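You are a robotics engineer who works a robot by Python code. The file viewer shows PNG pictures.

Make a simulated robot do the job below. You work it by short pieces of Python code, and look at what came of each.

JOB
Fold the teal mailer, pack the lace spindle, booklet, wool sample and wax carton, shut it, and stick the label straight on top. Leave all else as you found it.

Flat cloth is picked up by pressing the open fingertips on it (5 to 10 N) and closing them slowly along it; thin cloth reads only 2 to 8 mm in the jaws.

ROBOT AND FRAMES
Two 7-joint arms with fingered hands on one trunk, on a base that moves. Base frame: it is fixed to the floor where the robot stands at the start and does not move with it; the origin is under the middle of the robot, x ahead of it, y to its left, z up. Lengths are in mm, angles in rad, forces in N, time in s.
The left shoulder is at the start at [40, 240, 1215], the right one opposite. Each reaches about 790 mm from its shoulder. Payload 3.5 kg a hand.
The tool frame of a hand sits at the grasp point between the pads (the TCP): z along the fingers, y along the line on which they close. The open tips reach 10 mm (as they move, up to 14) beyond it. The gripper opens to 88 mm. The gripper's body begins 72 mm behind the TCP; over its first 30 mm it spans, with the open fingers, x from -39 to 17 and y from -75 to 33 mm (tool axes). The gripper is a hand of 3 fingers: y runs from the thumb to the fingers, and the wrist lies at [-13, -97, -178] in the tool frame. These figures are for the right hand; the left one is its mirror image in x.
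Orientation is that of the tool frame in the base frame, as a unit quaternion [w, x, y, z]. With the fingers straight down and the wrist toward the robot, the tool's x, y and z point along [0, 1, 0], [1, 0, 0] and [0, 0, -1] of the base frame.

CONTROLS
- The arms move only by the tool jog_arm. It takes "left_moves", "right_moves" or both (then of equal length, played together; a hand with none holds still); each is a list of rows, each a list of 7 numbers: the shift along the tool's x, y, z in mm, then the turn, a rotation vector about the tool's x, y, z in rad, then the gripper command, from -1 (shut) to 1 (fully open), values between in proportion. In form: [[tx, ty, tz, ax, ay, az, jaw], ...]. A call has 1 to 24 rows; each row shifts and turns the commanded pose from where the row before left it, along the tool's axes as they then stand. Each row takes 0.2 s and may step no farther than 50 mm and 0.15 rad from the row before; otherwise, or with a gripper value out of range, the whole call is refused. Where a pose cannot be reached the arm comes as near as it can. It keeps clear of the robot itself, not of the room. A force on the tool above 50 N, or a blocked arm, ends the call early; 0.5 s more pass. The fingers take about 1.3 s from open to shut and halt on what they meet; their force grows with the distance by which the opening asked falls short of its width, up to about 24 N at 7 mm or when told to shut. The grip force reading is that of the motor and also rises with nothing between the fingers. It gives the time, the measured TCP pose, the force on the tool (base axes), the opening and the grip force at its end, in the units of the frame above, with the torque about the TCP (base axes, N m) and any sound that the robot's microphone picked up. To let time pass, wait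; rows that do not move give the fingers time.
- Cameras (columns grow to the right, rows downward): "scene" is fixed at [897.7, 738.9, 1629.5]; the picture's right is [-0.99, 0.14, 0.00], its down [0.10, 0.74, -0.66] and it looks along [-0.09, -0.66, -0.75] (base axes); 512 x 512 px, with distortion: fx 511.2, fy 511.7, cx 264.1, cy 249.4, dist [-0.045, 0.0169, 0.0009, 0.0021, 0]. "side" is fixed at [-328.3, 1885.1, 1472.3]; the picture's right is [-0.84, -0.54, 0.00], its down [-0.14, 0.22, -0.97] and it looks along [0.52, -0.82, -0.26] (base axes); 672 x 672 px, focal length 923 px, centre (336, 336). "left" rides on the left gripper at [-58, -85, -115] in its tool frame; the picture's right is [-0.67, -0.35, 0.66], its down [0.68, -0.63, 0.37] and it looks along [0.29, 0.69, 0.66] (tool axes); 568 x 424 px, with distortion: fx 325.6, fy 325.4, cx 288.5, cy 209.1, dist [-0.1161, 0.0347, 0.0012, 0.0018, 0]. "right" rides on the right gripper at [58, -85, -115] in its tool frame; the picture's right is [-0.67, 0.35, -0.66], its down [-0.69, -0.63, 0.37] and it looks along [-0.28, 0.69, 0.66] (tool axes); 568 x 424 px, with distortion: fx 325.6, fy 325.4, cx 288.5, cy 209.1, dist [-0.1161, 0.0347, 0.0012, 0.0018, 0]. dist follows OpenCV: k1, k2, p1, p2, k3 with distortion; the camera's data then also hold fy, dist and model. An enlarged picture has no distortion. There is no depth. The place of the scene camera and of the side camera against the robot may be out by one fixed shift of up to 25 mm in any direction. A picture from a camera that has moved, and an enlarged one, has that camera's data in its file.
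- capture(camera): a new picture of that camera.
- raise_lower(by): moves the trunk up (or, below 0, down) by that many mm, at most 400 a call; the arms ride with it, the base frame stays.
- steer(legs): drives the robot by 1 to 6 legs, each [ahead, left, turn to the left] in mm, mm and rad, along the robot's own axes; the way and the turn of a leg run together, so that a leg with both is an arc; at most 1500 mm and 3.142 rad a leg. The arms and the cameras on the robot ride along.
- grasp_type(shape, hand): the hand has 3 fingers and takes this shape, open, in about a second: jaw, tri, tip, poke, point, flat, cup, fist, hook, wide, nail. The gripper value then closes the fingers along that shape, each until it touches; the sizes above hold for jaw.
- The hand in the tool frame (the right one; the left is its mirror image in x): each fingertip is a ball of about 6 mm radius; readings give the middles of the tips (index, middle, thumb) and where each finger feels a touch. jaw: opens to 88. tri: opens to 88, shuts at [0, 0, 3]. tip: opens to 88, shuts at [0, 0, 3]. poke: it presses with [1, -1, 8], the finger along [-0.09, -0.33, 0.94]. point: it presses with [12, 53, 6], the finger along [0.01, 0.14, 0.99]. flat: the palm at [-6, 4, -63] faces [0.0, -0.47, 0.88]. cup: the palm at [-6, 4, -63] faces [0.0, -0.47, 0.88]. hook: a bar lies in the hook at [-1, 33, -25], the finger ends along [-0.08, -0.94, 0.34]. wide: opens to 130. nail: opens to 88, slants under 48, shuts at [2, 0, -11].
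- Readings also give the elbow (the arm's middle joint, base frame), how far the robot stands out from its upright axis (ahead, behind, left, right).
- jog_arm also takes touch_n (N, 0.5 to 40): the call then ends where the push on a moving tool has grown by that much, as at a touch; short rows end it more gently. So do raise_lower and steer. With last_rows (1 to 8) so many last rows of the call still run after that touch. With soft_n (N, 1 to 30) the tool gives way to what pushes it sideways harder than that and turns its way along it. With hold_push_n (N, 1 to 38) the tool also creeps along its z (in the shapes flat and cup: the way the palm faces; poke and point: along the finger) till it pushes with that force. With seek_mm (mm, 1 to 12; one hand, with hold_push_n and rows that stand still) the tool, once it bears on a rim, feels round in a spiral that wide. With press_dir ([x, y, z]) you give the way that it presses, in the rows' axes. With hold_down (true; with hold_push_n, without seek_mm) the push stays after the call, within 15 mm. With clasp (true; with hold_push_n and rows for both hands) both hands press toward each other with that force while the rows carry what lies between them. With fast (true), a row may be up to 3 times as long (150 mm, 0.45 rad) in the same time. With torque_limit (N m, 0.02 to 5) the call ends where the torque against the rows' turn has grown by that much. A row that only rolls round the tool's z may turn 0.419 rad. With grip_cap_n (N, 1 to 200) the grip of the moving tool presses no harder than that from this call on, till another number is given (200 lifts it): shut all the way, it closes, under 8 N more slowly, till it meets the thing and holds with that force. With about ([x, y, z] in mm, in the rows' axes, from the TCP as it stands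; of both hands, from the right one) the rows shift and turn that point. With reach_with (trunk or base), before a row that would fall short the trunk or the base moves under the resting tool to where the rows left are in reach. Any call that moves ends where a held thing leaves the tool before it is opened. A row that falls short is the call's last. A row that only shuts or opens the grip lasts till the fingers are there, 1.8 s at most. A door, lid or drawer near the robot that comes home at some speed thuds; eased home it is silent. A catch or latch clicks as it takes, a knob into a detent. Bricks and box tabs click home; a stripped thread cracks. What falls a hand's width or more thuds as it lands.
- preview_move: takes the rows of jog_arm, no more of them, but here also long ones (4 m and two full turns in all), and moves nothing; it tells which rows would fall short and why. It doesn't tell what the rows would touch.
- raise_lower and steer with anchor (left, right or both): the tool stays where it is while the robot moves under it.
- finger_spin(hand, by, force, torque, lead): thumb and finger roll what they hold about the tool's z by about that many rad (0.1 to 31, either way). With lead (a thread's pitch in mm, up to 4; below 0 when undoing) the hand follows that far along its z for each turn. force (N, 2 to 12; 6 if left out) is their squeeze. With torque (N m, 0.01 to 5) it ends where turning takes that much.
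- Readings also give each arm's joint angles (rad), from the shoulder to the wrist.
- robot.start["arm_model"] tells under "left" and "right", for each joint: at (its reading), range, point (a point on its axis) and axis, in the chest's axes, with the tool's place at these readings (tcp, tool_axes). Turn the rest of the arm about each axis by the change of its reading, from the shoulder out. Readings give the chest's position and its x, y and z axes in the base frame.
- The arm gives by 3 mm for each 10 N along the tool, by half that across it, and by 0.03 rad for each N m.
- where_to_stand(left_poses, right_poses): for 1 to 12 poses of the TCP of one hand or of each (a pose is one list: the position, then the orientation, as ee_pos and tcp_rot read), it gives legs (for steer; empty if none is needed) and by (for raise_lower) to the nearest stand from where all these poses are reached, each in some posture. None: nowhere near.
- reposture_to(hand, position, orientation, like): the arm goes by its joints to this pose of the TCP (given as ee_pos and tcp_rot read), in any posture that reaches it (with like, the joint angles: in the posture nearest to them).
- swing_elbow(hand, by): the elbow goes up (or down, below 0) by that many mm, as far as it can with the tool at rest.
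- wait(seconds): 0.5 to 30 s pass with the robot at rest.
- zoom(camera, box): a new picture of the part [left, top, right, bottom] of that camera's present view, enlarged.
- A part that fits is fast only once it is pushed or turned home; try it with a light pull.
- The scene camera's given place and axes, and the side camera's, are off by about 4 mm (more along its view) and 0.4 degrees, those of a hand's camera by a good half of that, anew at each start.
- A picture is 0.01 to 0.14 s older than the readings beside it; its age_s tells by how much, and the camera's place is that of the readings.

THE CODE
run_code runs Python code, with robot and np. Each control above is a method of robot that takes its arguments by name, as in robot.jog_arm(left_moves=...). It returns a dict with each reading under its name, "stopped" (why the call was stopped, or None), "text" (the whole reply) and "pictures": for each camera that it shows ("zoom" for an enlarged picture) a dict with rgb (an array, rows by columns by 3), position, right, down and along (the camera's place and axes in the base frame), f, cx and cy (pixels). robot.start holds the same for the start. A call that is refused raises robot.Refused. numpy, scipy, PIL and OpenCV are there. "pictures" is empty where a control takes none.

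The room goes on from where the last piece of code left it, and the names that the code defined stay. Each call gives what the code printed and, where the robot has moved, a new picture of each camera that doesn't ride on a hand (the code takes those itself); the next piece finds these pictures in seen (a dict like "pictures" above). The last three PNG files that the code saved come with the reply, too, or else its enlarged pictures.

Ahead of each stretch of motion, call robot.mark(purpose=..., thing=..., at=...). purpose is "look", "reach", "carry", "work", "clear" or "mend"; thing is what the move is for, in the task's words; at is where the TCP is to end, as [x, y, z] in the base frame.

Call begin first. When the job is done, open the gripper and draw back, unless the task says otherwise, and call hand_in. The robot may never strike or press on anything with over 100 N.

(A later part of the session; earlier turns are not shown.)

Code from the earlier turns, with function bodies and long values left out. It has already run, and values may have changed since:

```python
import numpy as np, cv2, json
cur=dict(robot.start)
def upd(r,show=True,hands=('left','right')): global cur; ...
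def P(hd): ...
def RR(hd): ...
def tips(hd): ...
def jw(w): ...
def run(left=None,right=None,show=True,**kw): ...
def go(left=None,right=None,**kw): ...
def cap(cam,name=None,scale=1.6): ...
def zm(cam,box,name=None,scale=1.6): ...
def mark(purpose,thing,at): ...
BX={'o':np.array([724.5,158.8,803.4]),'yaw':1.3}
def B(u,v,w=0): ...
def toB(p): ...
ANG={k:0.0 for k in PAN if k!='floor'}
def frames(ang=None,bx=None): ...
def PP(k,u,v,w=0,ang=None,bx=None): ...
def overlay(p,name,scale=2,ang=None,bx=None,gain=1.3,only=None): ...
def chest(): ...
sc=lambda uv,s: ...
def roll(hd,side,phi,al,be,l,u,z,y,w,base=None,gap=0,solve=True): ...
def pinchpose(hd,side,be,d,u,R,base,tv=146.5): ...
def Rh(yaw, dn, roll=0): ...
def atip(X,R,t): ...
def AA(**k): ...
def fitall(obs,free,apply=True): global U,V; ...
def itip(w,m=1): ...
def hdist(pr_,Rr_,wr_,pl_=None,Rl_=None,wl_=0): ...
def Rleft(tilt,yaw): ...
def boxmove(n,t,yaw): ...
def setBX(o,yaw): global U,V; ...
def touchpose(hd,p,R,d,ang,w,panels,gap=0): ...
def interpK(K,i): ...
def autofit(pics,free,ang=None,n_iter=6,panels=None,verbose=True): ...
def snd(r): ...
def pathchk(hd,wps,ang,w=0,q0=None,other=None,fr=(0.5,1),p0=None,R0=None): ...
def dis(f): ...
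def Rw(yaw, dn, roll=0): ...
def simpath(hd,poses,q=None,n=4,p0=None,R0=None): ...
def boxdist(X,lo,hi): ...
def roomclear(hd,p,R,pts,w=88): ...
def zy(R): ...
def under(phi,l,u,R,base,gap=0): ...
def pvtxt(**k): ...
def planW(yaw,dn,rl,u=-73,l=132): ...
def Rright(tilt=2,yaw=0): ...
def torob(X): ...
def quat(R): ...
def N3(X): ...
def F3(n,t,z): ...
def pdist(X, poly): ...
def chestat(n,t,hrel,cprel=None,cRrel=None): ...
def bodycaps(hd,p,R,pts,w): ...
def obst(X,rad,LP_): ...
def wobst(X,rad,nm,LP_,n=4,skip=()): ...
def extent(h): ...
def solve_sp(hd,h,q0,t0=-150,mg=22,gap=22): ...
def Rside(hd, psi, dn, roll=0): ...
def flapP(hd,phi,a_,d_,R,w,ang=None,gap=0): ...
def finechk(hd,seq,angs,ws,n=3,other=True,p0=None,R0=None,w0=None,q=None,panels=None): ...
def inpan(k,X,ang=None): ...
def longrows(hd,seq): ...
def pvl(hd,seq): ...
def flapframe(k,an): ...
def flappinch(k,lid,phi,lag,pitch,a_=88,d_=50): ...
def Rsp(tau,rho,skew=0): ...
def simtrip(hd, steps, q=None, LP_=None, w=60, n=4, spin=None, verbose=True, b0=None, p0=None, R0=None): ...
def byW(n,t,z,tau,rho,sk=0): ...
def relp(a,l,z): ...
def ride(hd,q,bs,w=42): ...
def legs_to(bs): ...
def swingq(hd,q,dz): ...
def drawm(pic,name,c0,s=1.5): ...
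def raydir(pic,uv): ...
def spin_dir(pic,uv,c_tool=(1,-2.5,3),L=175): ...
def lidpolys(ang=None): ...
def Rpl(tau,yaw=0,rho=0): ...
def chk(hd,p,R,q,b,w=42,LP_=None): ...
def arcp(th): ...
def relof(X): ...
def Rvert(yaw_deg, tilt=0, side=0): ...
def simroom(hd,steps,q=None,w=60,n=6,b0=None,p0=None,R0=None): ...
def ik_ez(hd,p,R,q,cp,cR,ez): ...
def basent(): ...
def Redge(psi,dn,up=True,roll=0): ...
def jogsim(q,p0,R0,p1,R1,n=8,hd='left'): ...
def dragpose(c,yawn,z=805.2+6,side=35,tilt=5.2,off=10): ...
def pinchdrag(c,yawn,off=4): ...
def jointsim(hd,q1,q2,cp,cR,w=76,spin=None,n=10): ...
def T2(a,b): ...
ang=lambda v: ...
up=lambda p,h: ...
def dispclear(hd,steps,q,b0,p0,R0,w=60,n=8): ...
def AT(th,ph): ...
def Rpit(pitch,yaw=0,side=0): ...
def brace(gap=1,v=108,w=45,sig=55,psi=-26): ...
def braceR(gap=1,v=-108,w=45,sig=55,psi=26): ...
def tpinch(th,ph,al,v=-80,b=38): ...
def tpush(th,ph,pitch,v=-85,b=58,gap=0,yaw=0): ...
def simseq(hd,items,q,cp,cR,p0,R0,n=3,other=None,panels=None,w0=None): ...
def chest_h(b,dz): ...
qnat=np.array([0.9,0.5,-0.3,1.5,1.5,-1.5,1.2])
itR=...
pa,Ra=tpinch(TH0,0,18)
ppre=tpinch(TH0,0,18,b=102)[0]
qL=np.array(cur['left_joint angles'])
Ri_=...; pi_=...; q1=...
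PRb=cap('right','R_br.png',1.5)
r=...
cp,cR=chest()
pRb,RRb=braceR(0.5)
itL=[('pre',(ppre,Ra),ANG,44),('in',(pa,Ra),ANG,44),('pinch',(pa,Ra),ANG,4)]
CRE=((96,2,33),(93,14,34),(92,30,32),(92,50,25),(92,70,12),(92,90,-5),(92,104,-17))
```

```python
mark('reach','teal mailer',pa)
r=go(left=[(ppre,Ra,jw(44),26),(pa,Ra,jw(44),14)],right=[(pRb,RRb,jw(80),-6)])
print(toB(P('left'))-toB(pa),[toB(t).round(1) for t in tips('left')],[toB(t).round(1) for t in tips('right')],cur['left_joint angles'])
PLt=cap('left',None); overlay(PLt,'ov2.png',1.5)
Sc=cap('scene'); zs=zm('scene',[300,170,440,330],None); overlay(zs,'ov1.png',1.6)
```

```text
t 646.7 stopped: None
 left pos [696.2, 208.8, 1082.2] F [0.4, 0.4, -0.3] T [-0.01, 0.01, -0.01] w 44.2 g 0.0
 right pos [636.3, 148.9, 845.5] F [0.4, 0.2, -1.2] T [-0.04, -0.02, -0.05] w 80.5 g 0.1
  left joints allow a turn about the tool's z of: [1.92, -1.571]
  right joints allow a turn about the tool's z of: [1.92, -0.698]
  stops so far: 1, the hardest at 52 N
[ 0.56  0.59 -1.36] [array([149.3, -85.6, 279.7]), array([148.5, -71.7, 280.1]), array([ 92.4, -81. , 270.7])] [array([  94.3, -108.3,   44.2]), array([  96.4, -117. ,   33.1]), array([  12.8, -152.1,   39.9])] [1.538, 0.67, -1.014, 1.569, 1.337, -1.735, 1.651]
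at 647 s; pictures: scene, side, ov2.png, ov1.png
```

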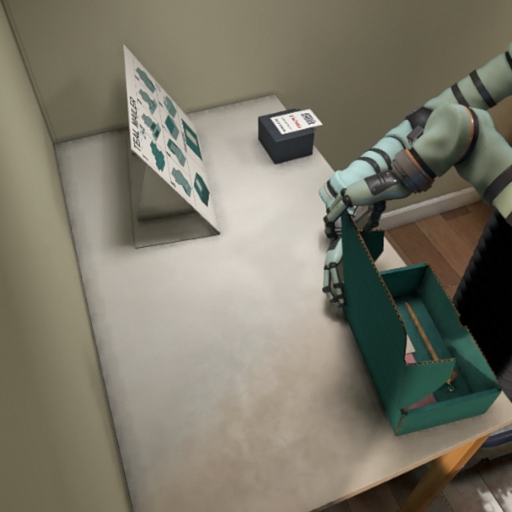

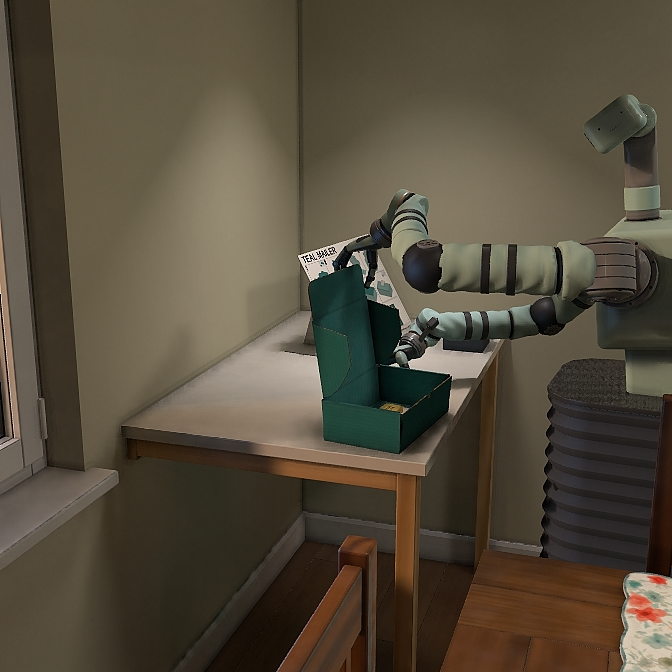

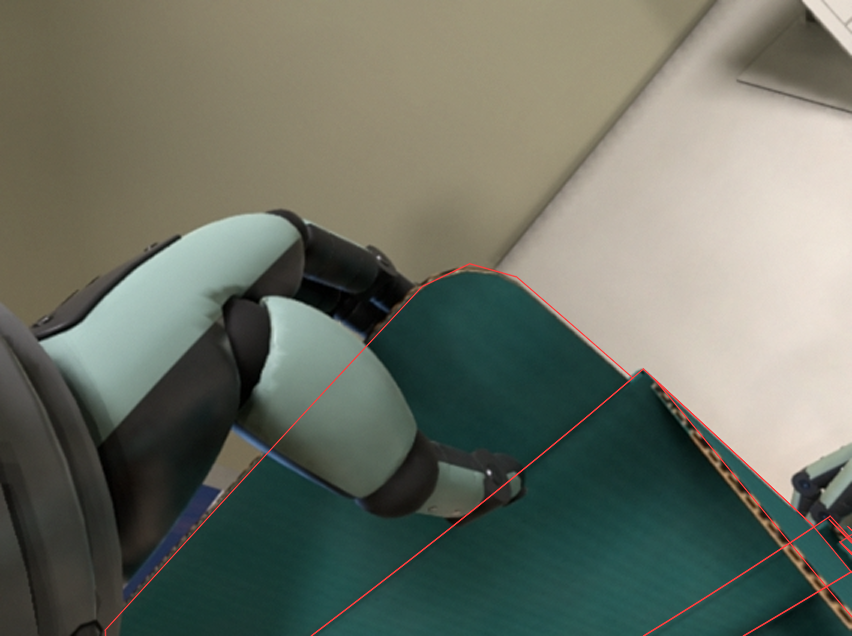

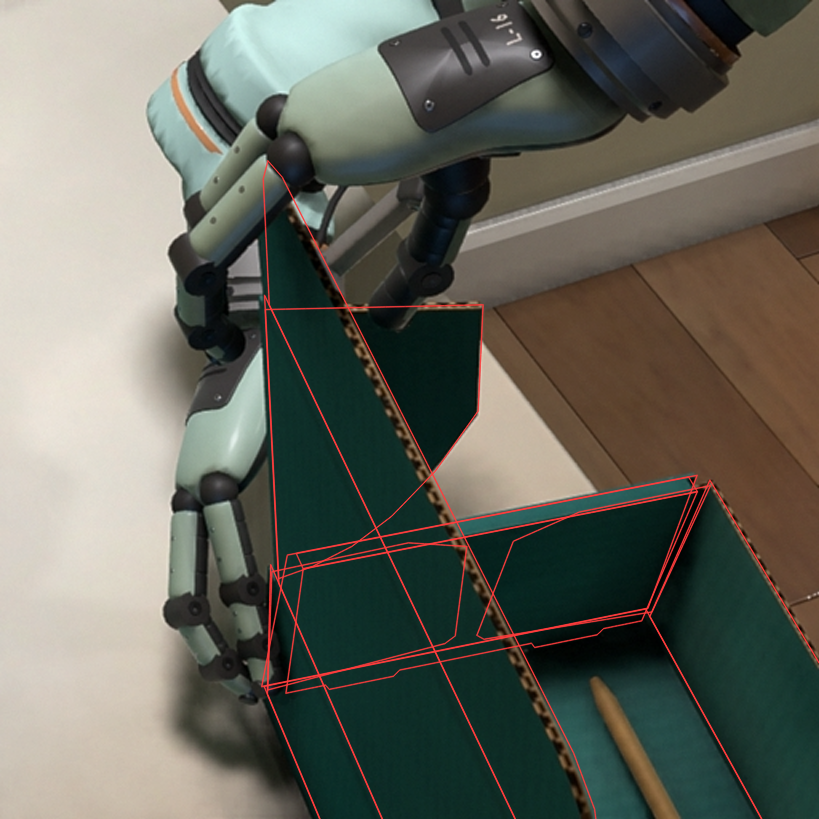

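```python
r=run(left=[[0,0,0,0,0,0,-1.0]],grip_cap_n=20)
mark('work','teal mailer',tpinch(92,104,-17)[0])
r=go(left=[(*tpinch(th,ph,al),-1,-3) for th,ph,al in CRE[:3]])
print(cur['left_fingertips'],toB(P('left')),[toB(t).round(1) for t in tips('right')])
Sd=cap('side'); z3=zm('side',[290,240,490,440],None); overlay(z3,'ov2.png',1.3,ang=AT(92,30))
PLt=cap('left',None); overlay(PLt,'ov1.png',1.5,ang=AT(92,30))
```

```text
t 649.0 stopped: None
 left pos [696.1, 209.3, 1082.4] F [-0.2, -0.1, -0.7] T [-0.02, 0.11, 0.04] w 0.5 g 20.0
 right pos [636.7, 149.0, 845.0] F [0.4, -0.7, -0.4] T [0.04, 0.02, 0.0] w 80.5 g 0.0
  left_mean force: [-0.16, -0.01, 0.08]
  left_touch: [[-4.8, -0.3, 1.9], [8.2, -0.9, 0.7], [0.2, -4.5, 3.5]]
  right_mean force: [0.26, 0.04, 0.04]
  right_touch: [[7.5, 36.3, -12.2], None, None]
  left joints allow a turn about the tool's z of: [1.92, -1.571]
  stops so far: 1, the hardest at 52 N
t 651.3 stopped: None
 left pos [647.0, 202.2, 1081.2] F [-2.3, -0.3, -1.3] T [-0.14, 0.49, -0.08] w 0.0 g 19.8
 right pos [636.8, 149.1, 845.0] F [1.8, -0.9, 0.9] T [0.04, 0.01, -0.07] w 80.6 g 0.0
  left_touch: [[-5.6, 10.0, -32.1], [10.4, 0.3, 1.1], [-0.6, -6.4, 2.6]]
  right_touch: [[6.9, 40.7, 5.6], None, None]
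  left joints allow a turn about the tool's z of: [3.665, -1.571]
  stops so far: 1, the hardest at 52 N
[[-3.9, -0.2, 3.7], [8.4, 3.9, 2.8], [-0.2, -9.5, 2.5]] [ 70.93 -81.68 277.8 ] [array([  90.8, -108.8,   43.6]), array([  96.9, -116.9,   32.6]), array([  13.3, -151.9,   39.4])]
at 651 s; pictures: scene, side, ov2.png, ov1.png
```

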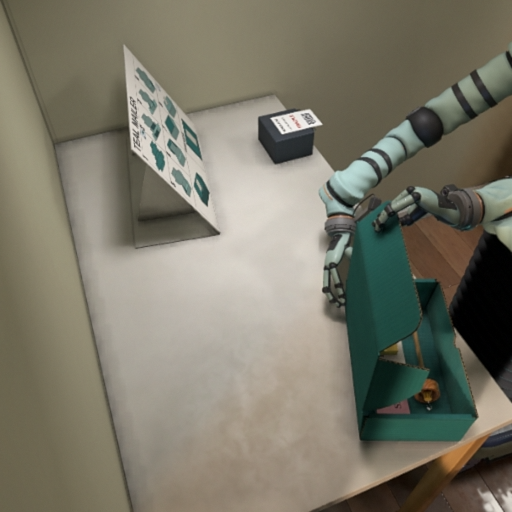

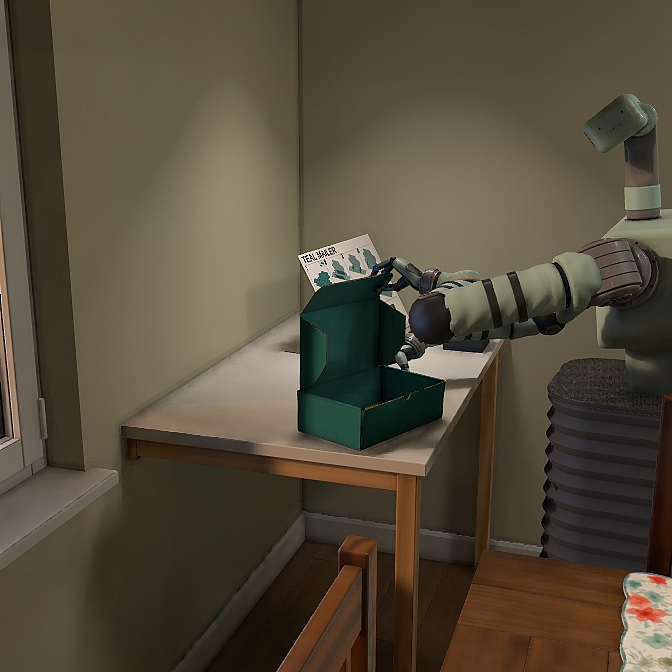

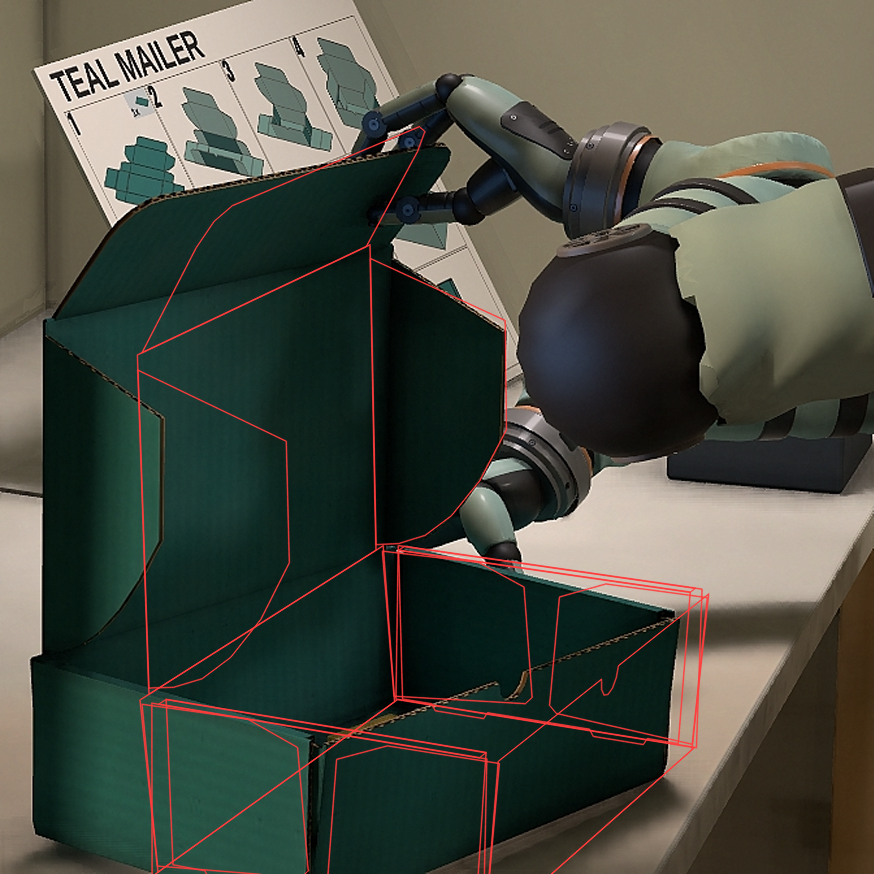

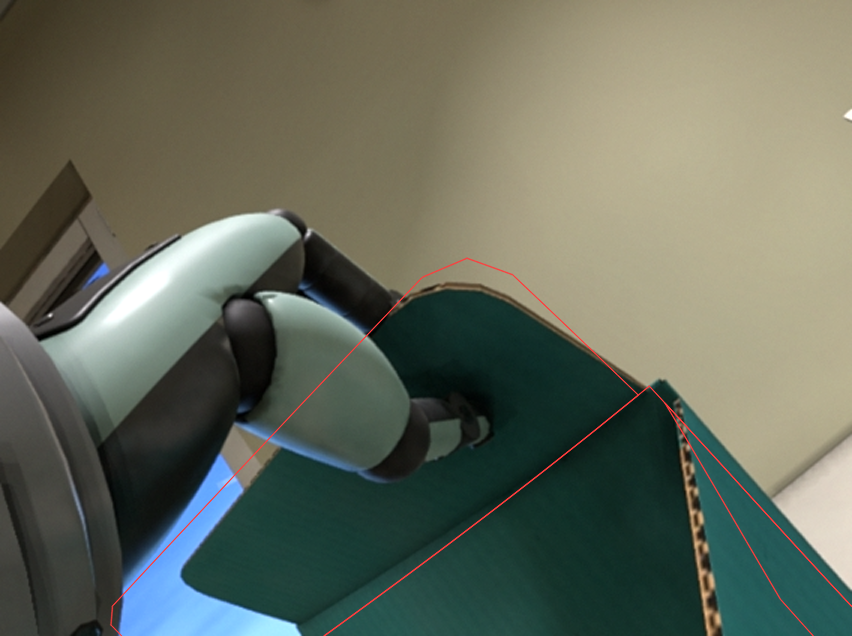

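```python
Sc=cap('scene'); zs=zm('scene',[280,190,512,450],'z1.png',1.7)
z3=zm('side',[280,255,480,455],'z2.png',1.4)
PRb=cap('right','R_br.png',1.5)
```

```text
at 651 s; pictures: z1.png, z2.png, R_br.png
```

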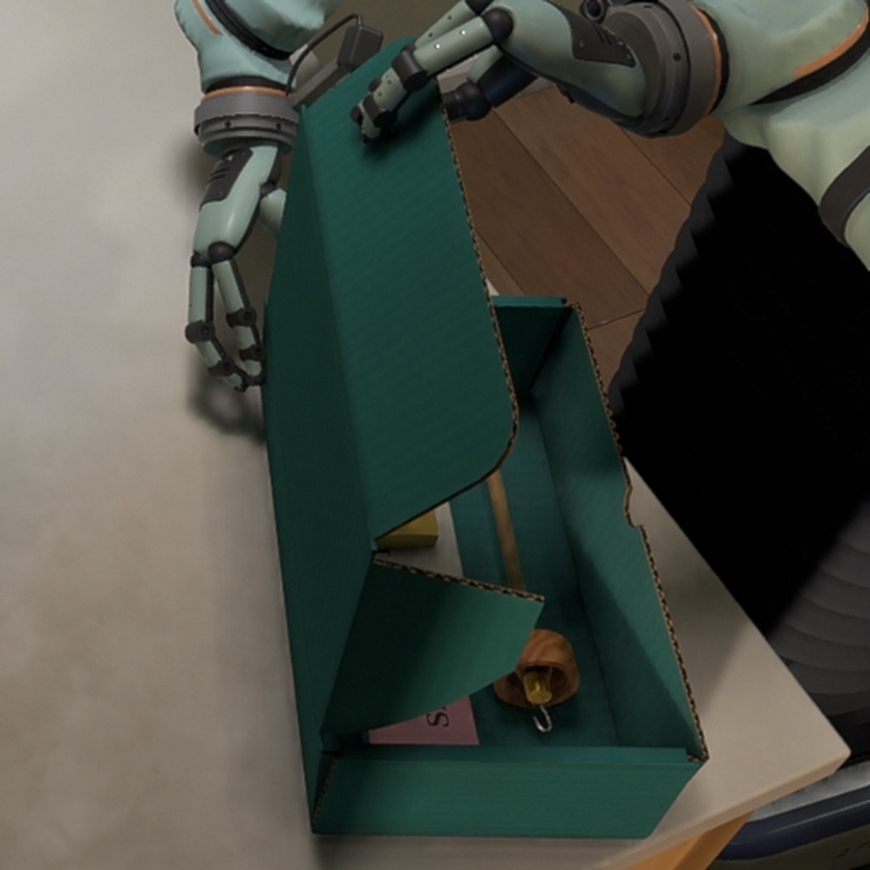

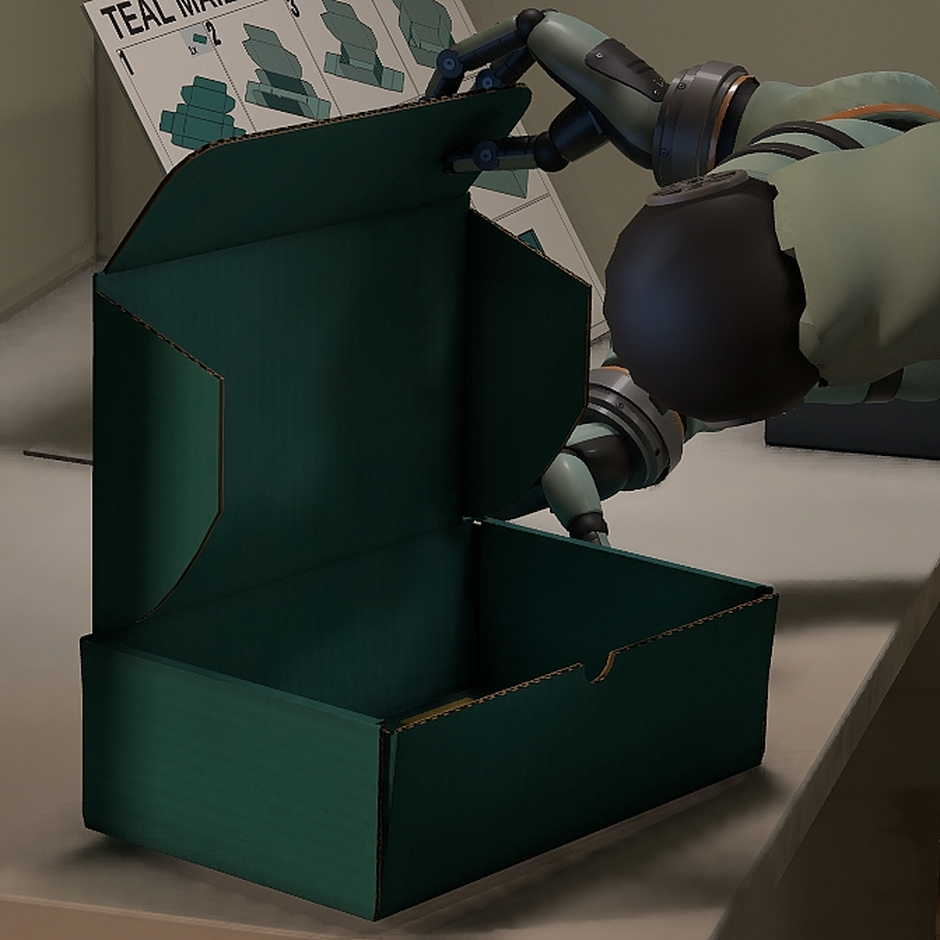

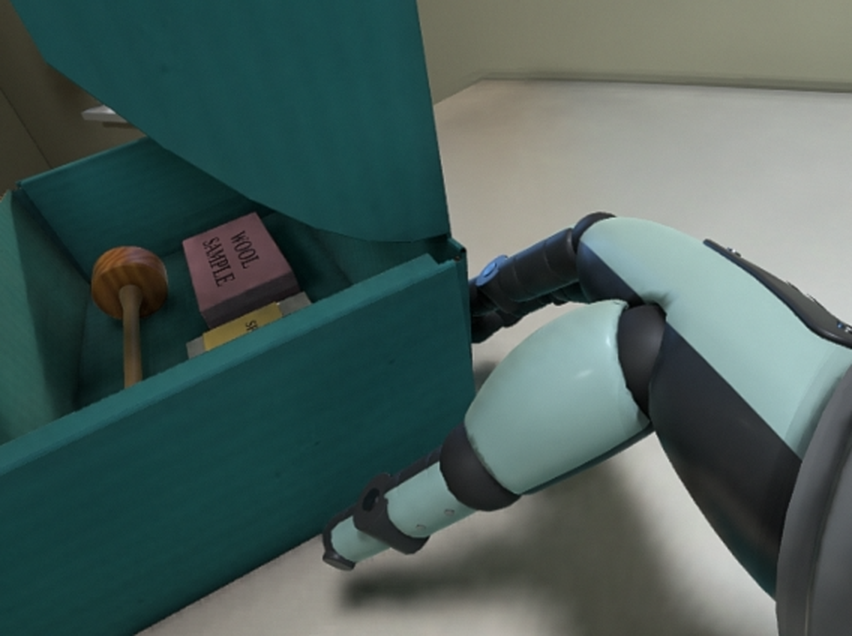

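```python
BX0={k:(v.copy() if hasattr(v,'copy') else v) for k,v in BX.items()}; ANG0=dict(ANG)
s=1.7; s2=1.4
obs=[(zs,sc((372,548),s),'lid',(325,127,-3)),(zs,sc((543,599),s),'flL',(292,201,-1.5)),(zs,sc((301,108),s),'lid',(325,-127,-3)),(zs,sc((312,834),s),'floor',(84,140.5,-3)),(zs,sc((648,837),s),'floor',(-82.5,140.5,-3)),
(zs,sc((706,757),s),'front',(-164,136,-1.5)),(zs,sc((579,304),s),'front',(-164,-136,-1.5)),(zs,sc((267,298),s),'back',(165,-136,-3)),(zs,sc((516,425),s),'tuck',(401.5,104,-1.5)),
(z3,sc((95,274),s2),'lid',(325,127,-1.5)),(z3,sc((222,380),s2),'flL',(292,201,-1.5)),(z3,sc((588,286),s2),'flR',(292,-201,-1.5)),(z3,sc((84,826),s2),'floor',(84,140.5,-3)),(z3,sc((376,921),s2),'floor',(-83.5,139.5,-3)),(z3,sc((762,764),s2),'floor',(-84,-136,-3)),
(z3,sc((775,595),s2),'front',(-164,-136,-1.5)),(z3,sc((388,733),s2),'front',(-164,136,-1.5)),(z3,sc((81,637),s2),'back',(165,136,-3)),(z3,sc((205,148),s2),'tuck',(401.5,104,-1.5)),(z3,sc((515,86),s2),'tuck',(401.5,-104,-1.5))]
ANG['tuck']=30
angT,bxT=fitall(obs,['x','y','z','yaw','ru','rv','back','lid','tuck','front','flL','flR'],apply=False)
print([ (PP('floor',u,v,-3,ang=angT,bx=bxT)[2]-800.5).round(1) for u,v in ((84,140),(-84,140),(-84,-140),(84,-140))])
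```

```text
{'x': np.float64(28.7), 'y': np.float64(23.6), 'z': np.float64(4.8), 'yaw': np.float64(-14.7), 'ru': np.float64(1.3), 'rv': np.float64(0.7), 'back': np.float64(1.4), 'lid': np.float64(7.1), 'tuck': np.float64(9.1), 'front': np.float64(0.0), 'flL': np.float64(0.8), 'flR': np.float64(1.0)}
fit [596.4 299.4 808.2] -8.53 nt [652.8 138.2] {'front': 86.3, 'back': 85.7, 'lid': 4.0, 'tuck': 39.1, 'efL': 90.0, 'ebL': 90.0, 'flL': 89.4, 'sL': 90.0, 'tL': 90.0, 'iL': 90.0, 'efR': 90.0, 'ebR': 90.0, 'flR': 92.8, 'sR': 90.0, 'tR': 90.0, 'iR': 90.0} res [2.5 0.1 0.6 2.4 2.9 1.4 1.5 0.3 2.6 1.  0.7 1.  3.  1.6 1.5 2.3 2.4 2.  4.  2.8]
[np.float64(6.8), np.float64(8.8), np.float64(2.5), np.float64(0.5)]
at 651 s; pictures: none, as the robot has not moved
```

```python
Rk,tk=frames(angT,bxT)['tuck']
pin=P('left')+RR('left')@np.array([1,-3,3.]); print('pin in tuck',(Rk.T@(pin-tk)).round(1),[ (Rk.T@(t-tk)).round(1) for t in tips('left')])
ANG.update(angT); BX.update(o=np.array([bxT['o'][0],bxT['o'][1],803.4]),yaw=bxT['yaw'],tilt=np.eye(3))
print('right tips',[toB(t).round(1) for t in tips('right')], [(frames()['back'][0].T@(t-frames()['back'][1])).round(1) for t in tips('right')])
b_,v_=(Rk.T@(pin-tk))[:2]; b_-=325
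def tpinch(th,ph,al,v=None,b=None,yaw=0):
    R=Rpit(th-ph-al,yaw); c=PP('tuck',325+(b_ if b is None else b),v_ if v is None else v,-1.5,ang=AT(th,ph))
    return c-R@np.array([1,-2,3.]),R
CR2=((90,41,20,13),(89,50,12,9),(89,65,1,5),(89,85,-11,3),(89,103,-21,2))
it=[('c%d'%ph,tpinch(th,ph,al,yaw=yw),AT(th,ph),4) for th,ph,al,yw in CR2]
print(toB(P('left')))
cp,cR=chest(); simseq('left',it,np.array(cur['left_joint angles']),cp,cR,P('left'),RR('left'),n=3,other=(P('right'),RR('right'),80))
pvl('left',[i[1] for i in it])
```

```text
pin in tuck [365.  -81.3   0.7] [array([364.7, -85.5,  -3.2]), array([368.6, -73.1,  -4. ]), array([362.9, -83.5,   6.6])]
right tips [array([  90.6, -109.8,   43.6]), array([  98.6, -116. ,   32.6]), array([  26.6, -171.1,   39.4])] [array([ 127.2, -109.8,   -7.2]), array([ 116.8, -116. ,  -15.9]), array([ 118.2, -171.1,   56.4])]
[ 64.5  -88.57 277.8 ]
c41 [ 60. -83. 275.] e 0 [ 1.24  0.77 -1.28  2.08  0.11 -1.79  2.19] el [ 474.  373. 1102.] d 348 [('t3/tuck', -4.4), ('m3/tuck', 0.4)] [('wrist/tuck', 72.1)] [('cam/cam', 110.3)]
c50 [ 52. -83. 270.] e 0 [ 1.23  0.82 -1.34  2.11  0.   -1.71  2.23] el [ 470.  388. 1107.] d 340 [('t3/tuck', -1.0), ('m3/tuck', 0.8)] [('wrist/tuck', 73.2)] [('cam/cam', 115.5)]
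c65 [ 47. -82. 261.] e 0 [ 1.22  0.86 -1.41  2.1  -0.17 -1.63  2.3 ] el [ 464.  400. 1106.] d 342 [('t3/tuck', -0.7), ('m3/tuck', 1.8)] [('wrist/tuck', 69.2)] [('cam/cam', 122.4)]
c85 [ 43. -82. 247.] e 0 [ 1.17  0.84 -1.47  2.02 -0.41 -1.64  2.44] el [ 459.  399. 1089.] d 361 [('t3/tuck', -0.7), ('t2/tuck', 1.4)] [('wrist/tuck', 65.9)] [('cam/cam', 119.0)]
c103 [ 44. -82. 234.] e 0 [ 1.12  0.79 -1.51  1.9  -0.61 -1.69  2.58] el [ 456.  390. 1069.] d 389 [('t2/tuck', -2.8), ('t3/tuck', -1.0)] [('wrist/front', 48.2)] [('cam/cam', 109.6)]
every row is in reach
at 651 s; pictures: scene, side
```

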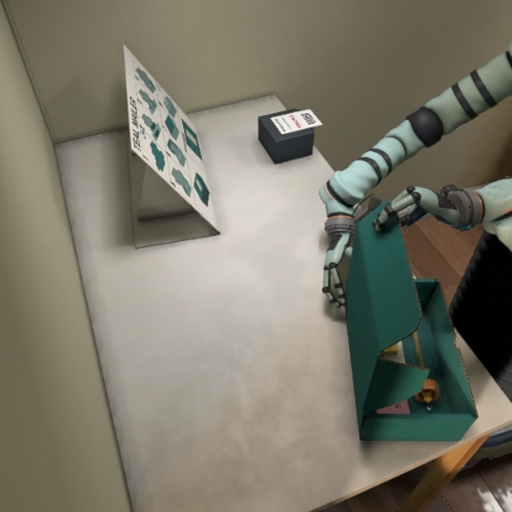

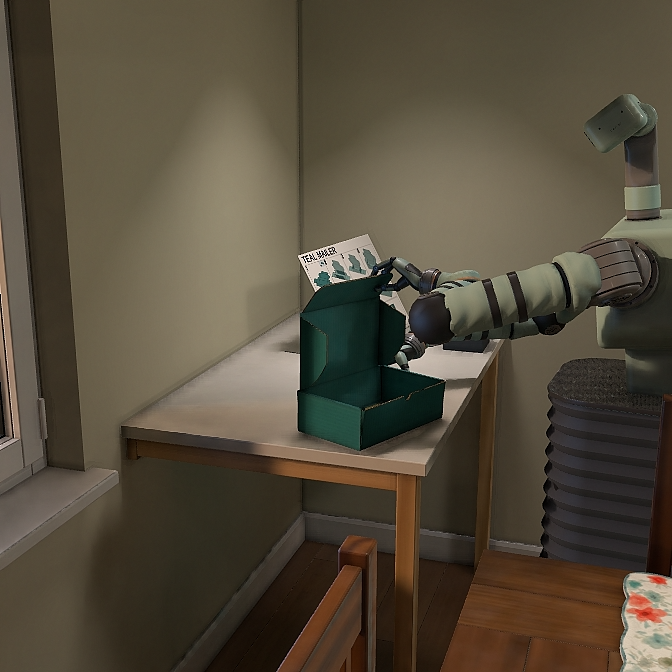

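```python
mark('work','teal mailer',it[-1][1][0])
r=go(left=[(it[0][1][0]-np.array([0,0,1.]),it[0][1][1],-1,-2),(it[1][1][0]-np.array([0,0,1.5]),it[1][1][1],-1,-2),(*it[2][1],-1,-3)])
print(cur['left_fingertips'],toB(P('left')))
Sd=cap('side'); z3=zm('side',[280,255,480,455],None); overlay(z3,'ov2.png',1.3,ang=AT(89,65))
Sc=cap('scene'); zs=zm('scene',[280,190,512,450],None); overlay(zs,'ov1.png',1.6,ang=AT(89,65))
```

```text
t 653.2 stopped: None
 left pos [630.9, 211.5, 1067.4] F [-1.7, -0.4, 9.0] T [0.01, 0.05, 0.0] w 0.0 g 20.4
 right pos [639.0, 148.8, 844.7] F [5.6, 0.9, 1.1] T [0.02, 0.01, -0.16] w 80.5 g 0.1
  left_touch: [[-3.5, -0.6, 2.0], [10.4, -0.8, 1.9], [0.3, -2.7, 2.1]]
  right_touch: [[5.6, 41.3, 6.4], None, None]
  left joints allow a turn about the tool's z of: [3.84, -1.745]
  stops so far: 1, the hardest at 52 N
[[-3.4, 2.0, 3.9], [9.9, 4.2, 2.8], [0.5, -6.4, 1.5]] [ 47.2  -81.76 264.  ]
at 653 s; pictures: scene, side, ov2.png, ov1.png
```

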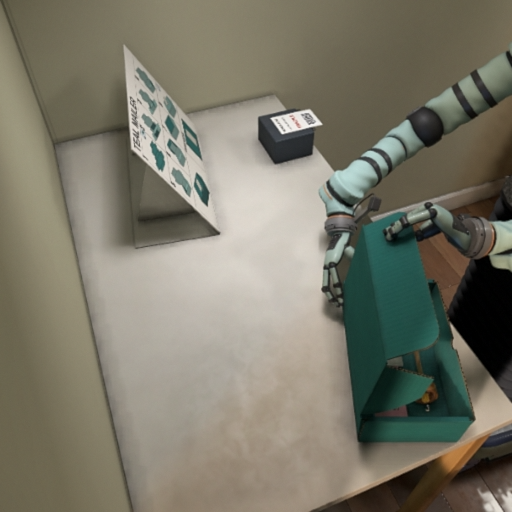

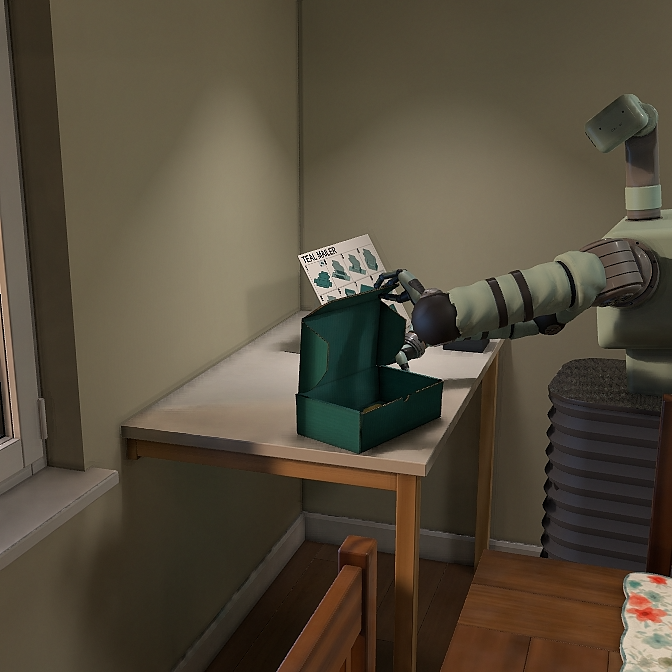

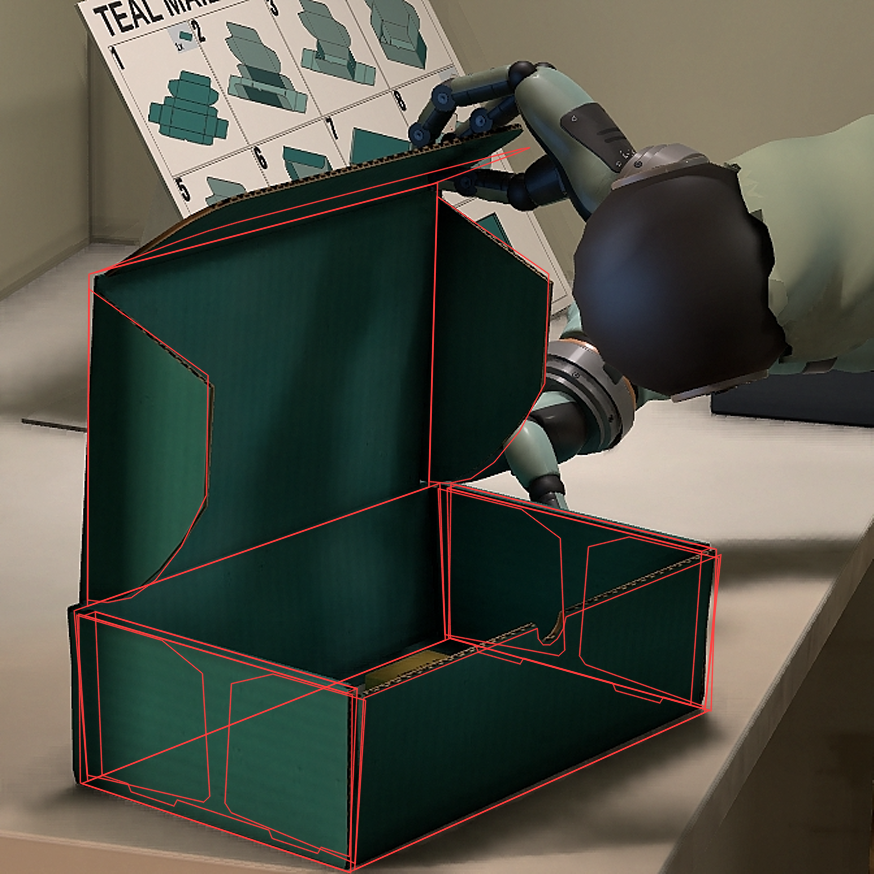

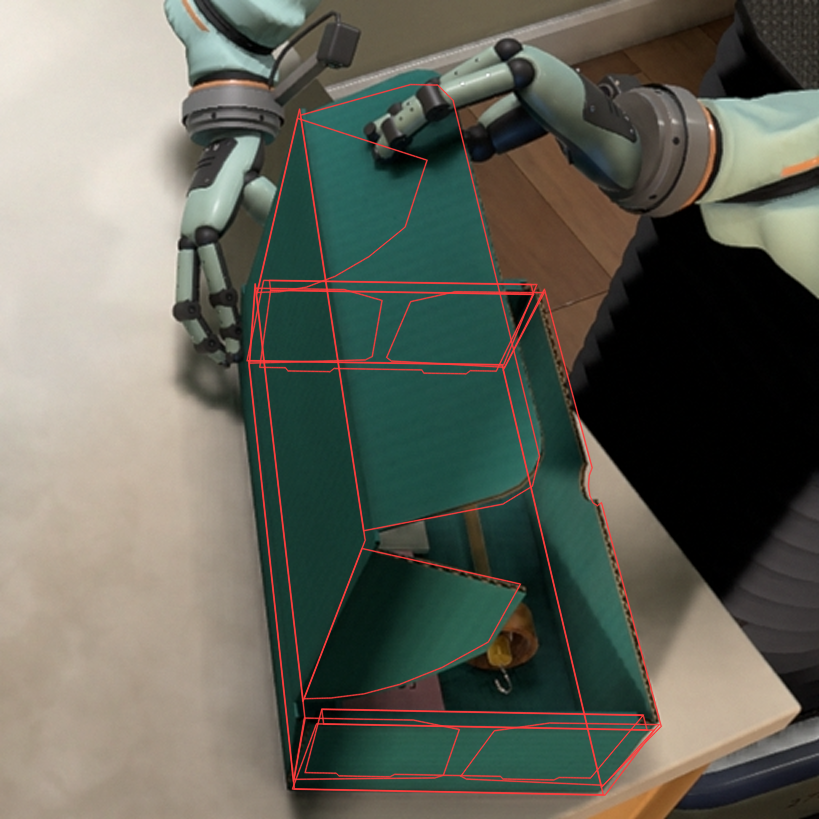

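```python
z4=zm('side',[285,375,375,465],'z2.png',1.3)
PRb=cap('right','R_br.png',1.5)
z5=zm('scene',[340,380,490,460],'z1.png',1.7)
```

```text
at 653 s; pictures: z2.png, R_br.png, z1.png
```

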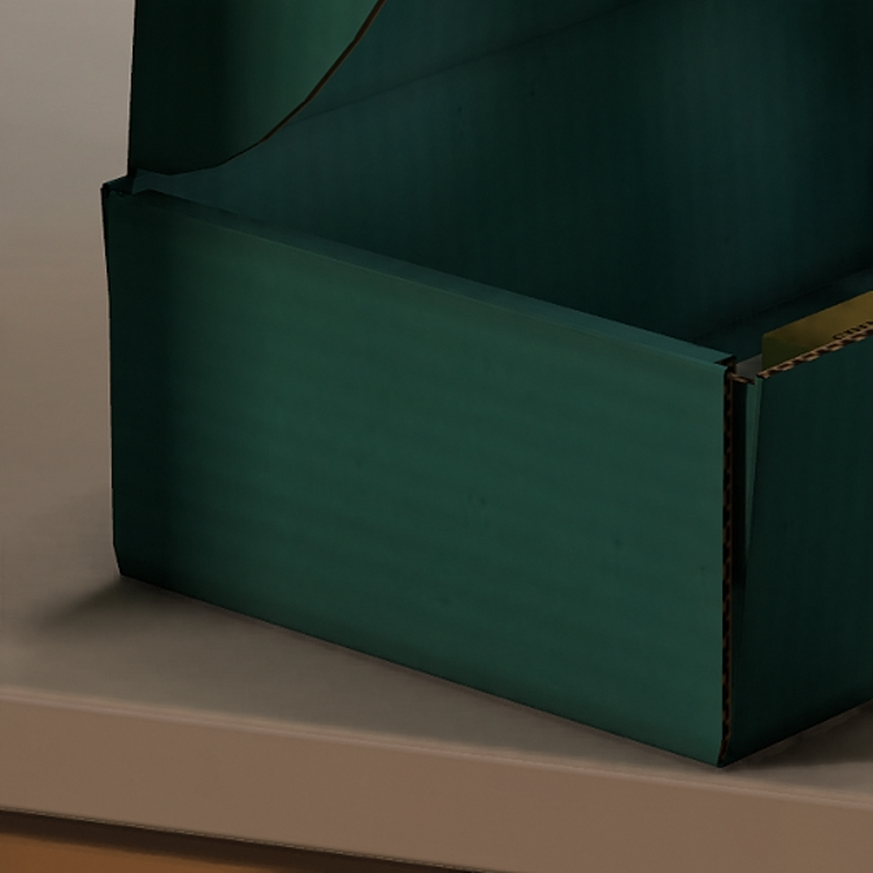

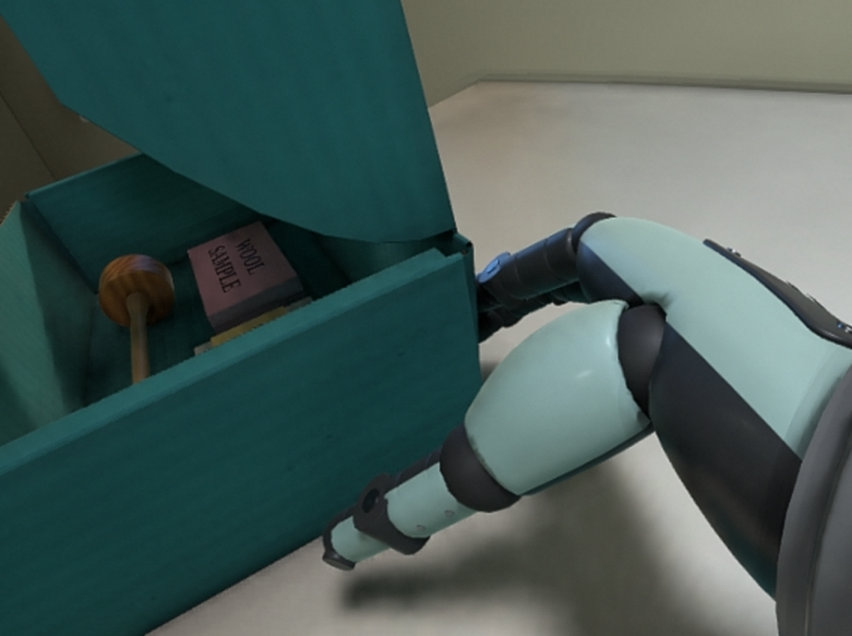

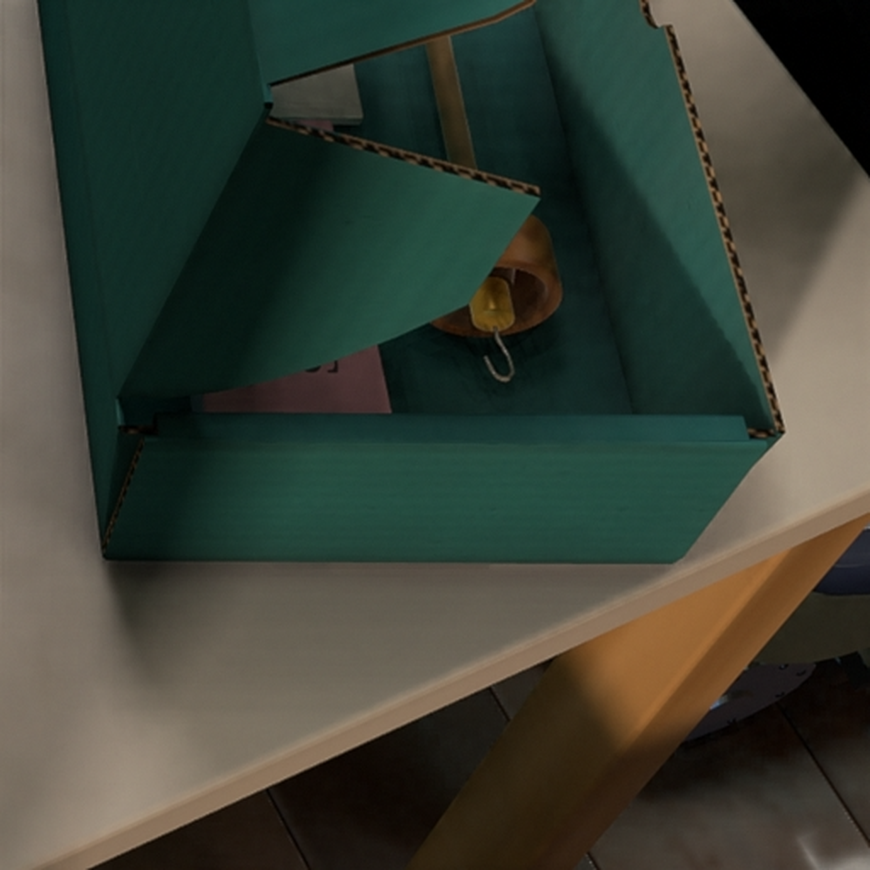

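```python
BX['o']=B(3,0,0); ANG['back']=85
CR3=((87,78,-9,3),(86,92,-17,2),(86,106,-26,2))
it=[('c%d'%ph,tpinch(th,ph,al,yaw=yw),AT(th,ph),4) for th,ph,al,yw in CR3]
cp,cR=chest(); simseq('left',it,np.array(cur['left_joint angles']),cp,cR,P('left'),RR('left'),n=2,other=(P('right'),RR('right'),80))
r=go(left=[(*i[1],-1,-3) for i in it],)
print(cur['left_fingertips'],toB(P('left')))
Sd=cap('side'); z3=zm('side',[280,255,480,455],None); overlay(z3,'ov2.png',1.3,ang=AT(86,104))
Sc=cap('scene'); zs=zm('scene',[280,190,512,450],None); overlay(zs,'ov1.png',1.6,ang=AT(86,104))
```

```text
c78 [ 39. -82. 251.] e 0 [ 1.19  0.86 -1.47  2.05 -0.34 -1.63  2.41] el [ 459.  401. 1100.] d 353 [('t3/tuck', -7.3), ('t2/tuck', -5.6)] [('wrist/tuck', 62.5)] [('cam/cam', 125.5)]
c92 [ 35. -82. 240.] e 0 [ 1.14  0.82 -1.51  1.97 -0.52 -1.67  2.53] el [ 455.  397. 1082.] d 373 [('t3/tuck', -0.9), ('t2/tuck', -0.7)] [('wrist/tuck', 64.9)] [('cam/cam', 119.8)]
c106 [ 37. -82. 230.] e 0 [ 1.11  0.78 -1.53  1.87 -0.63 -1.72  2.61] el [ 453.  388. 1067.] d 394 [('t2/tuck', -6.0), ('t3/tuck', -2.0)] [('wrist/front', 44.3)] [('cam/cam', 112.1)]
t 655.4 stopped: None
 left pos [624.2, 213.4, 1035.2] F [-2.0, 2.3, 14.3] T [-0.06, -0.31, 0.07] w 0.4 g 19.8
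 right pos [635.3, 149.5, 843.7] F [2.7, -0.7, -0.2] T [0.02, 0.04, -0.11] w 80.5 g 0.1
  left_touch: [[-5.8, 1.7, 4.9], [7.1, 1.5, 7.6], [-0.8, -3.0, -0.4]]
  right_touch: [[6.8, 43.1, 5.2], None, None]
  left joints allow a turn about the tool's z of: [3.491, -1.745]
  stops so far: 1, the hardest at 52 N
[[-5.9, 3.6, 4.1], [7.8, 5.5, 1.9], [-0.6, -7.3, 2.2]] [ 37.29 -80.87 231.8 ]
at 656 s; pictures: scene, side, ov2.png, ov1.png
```

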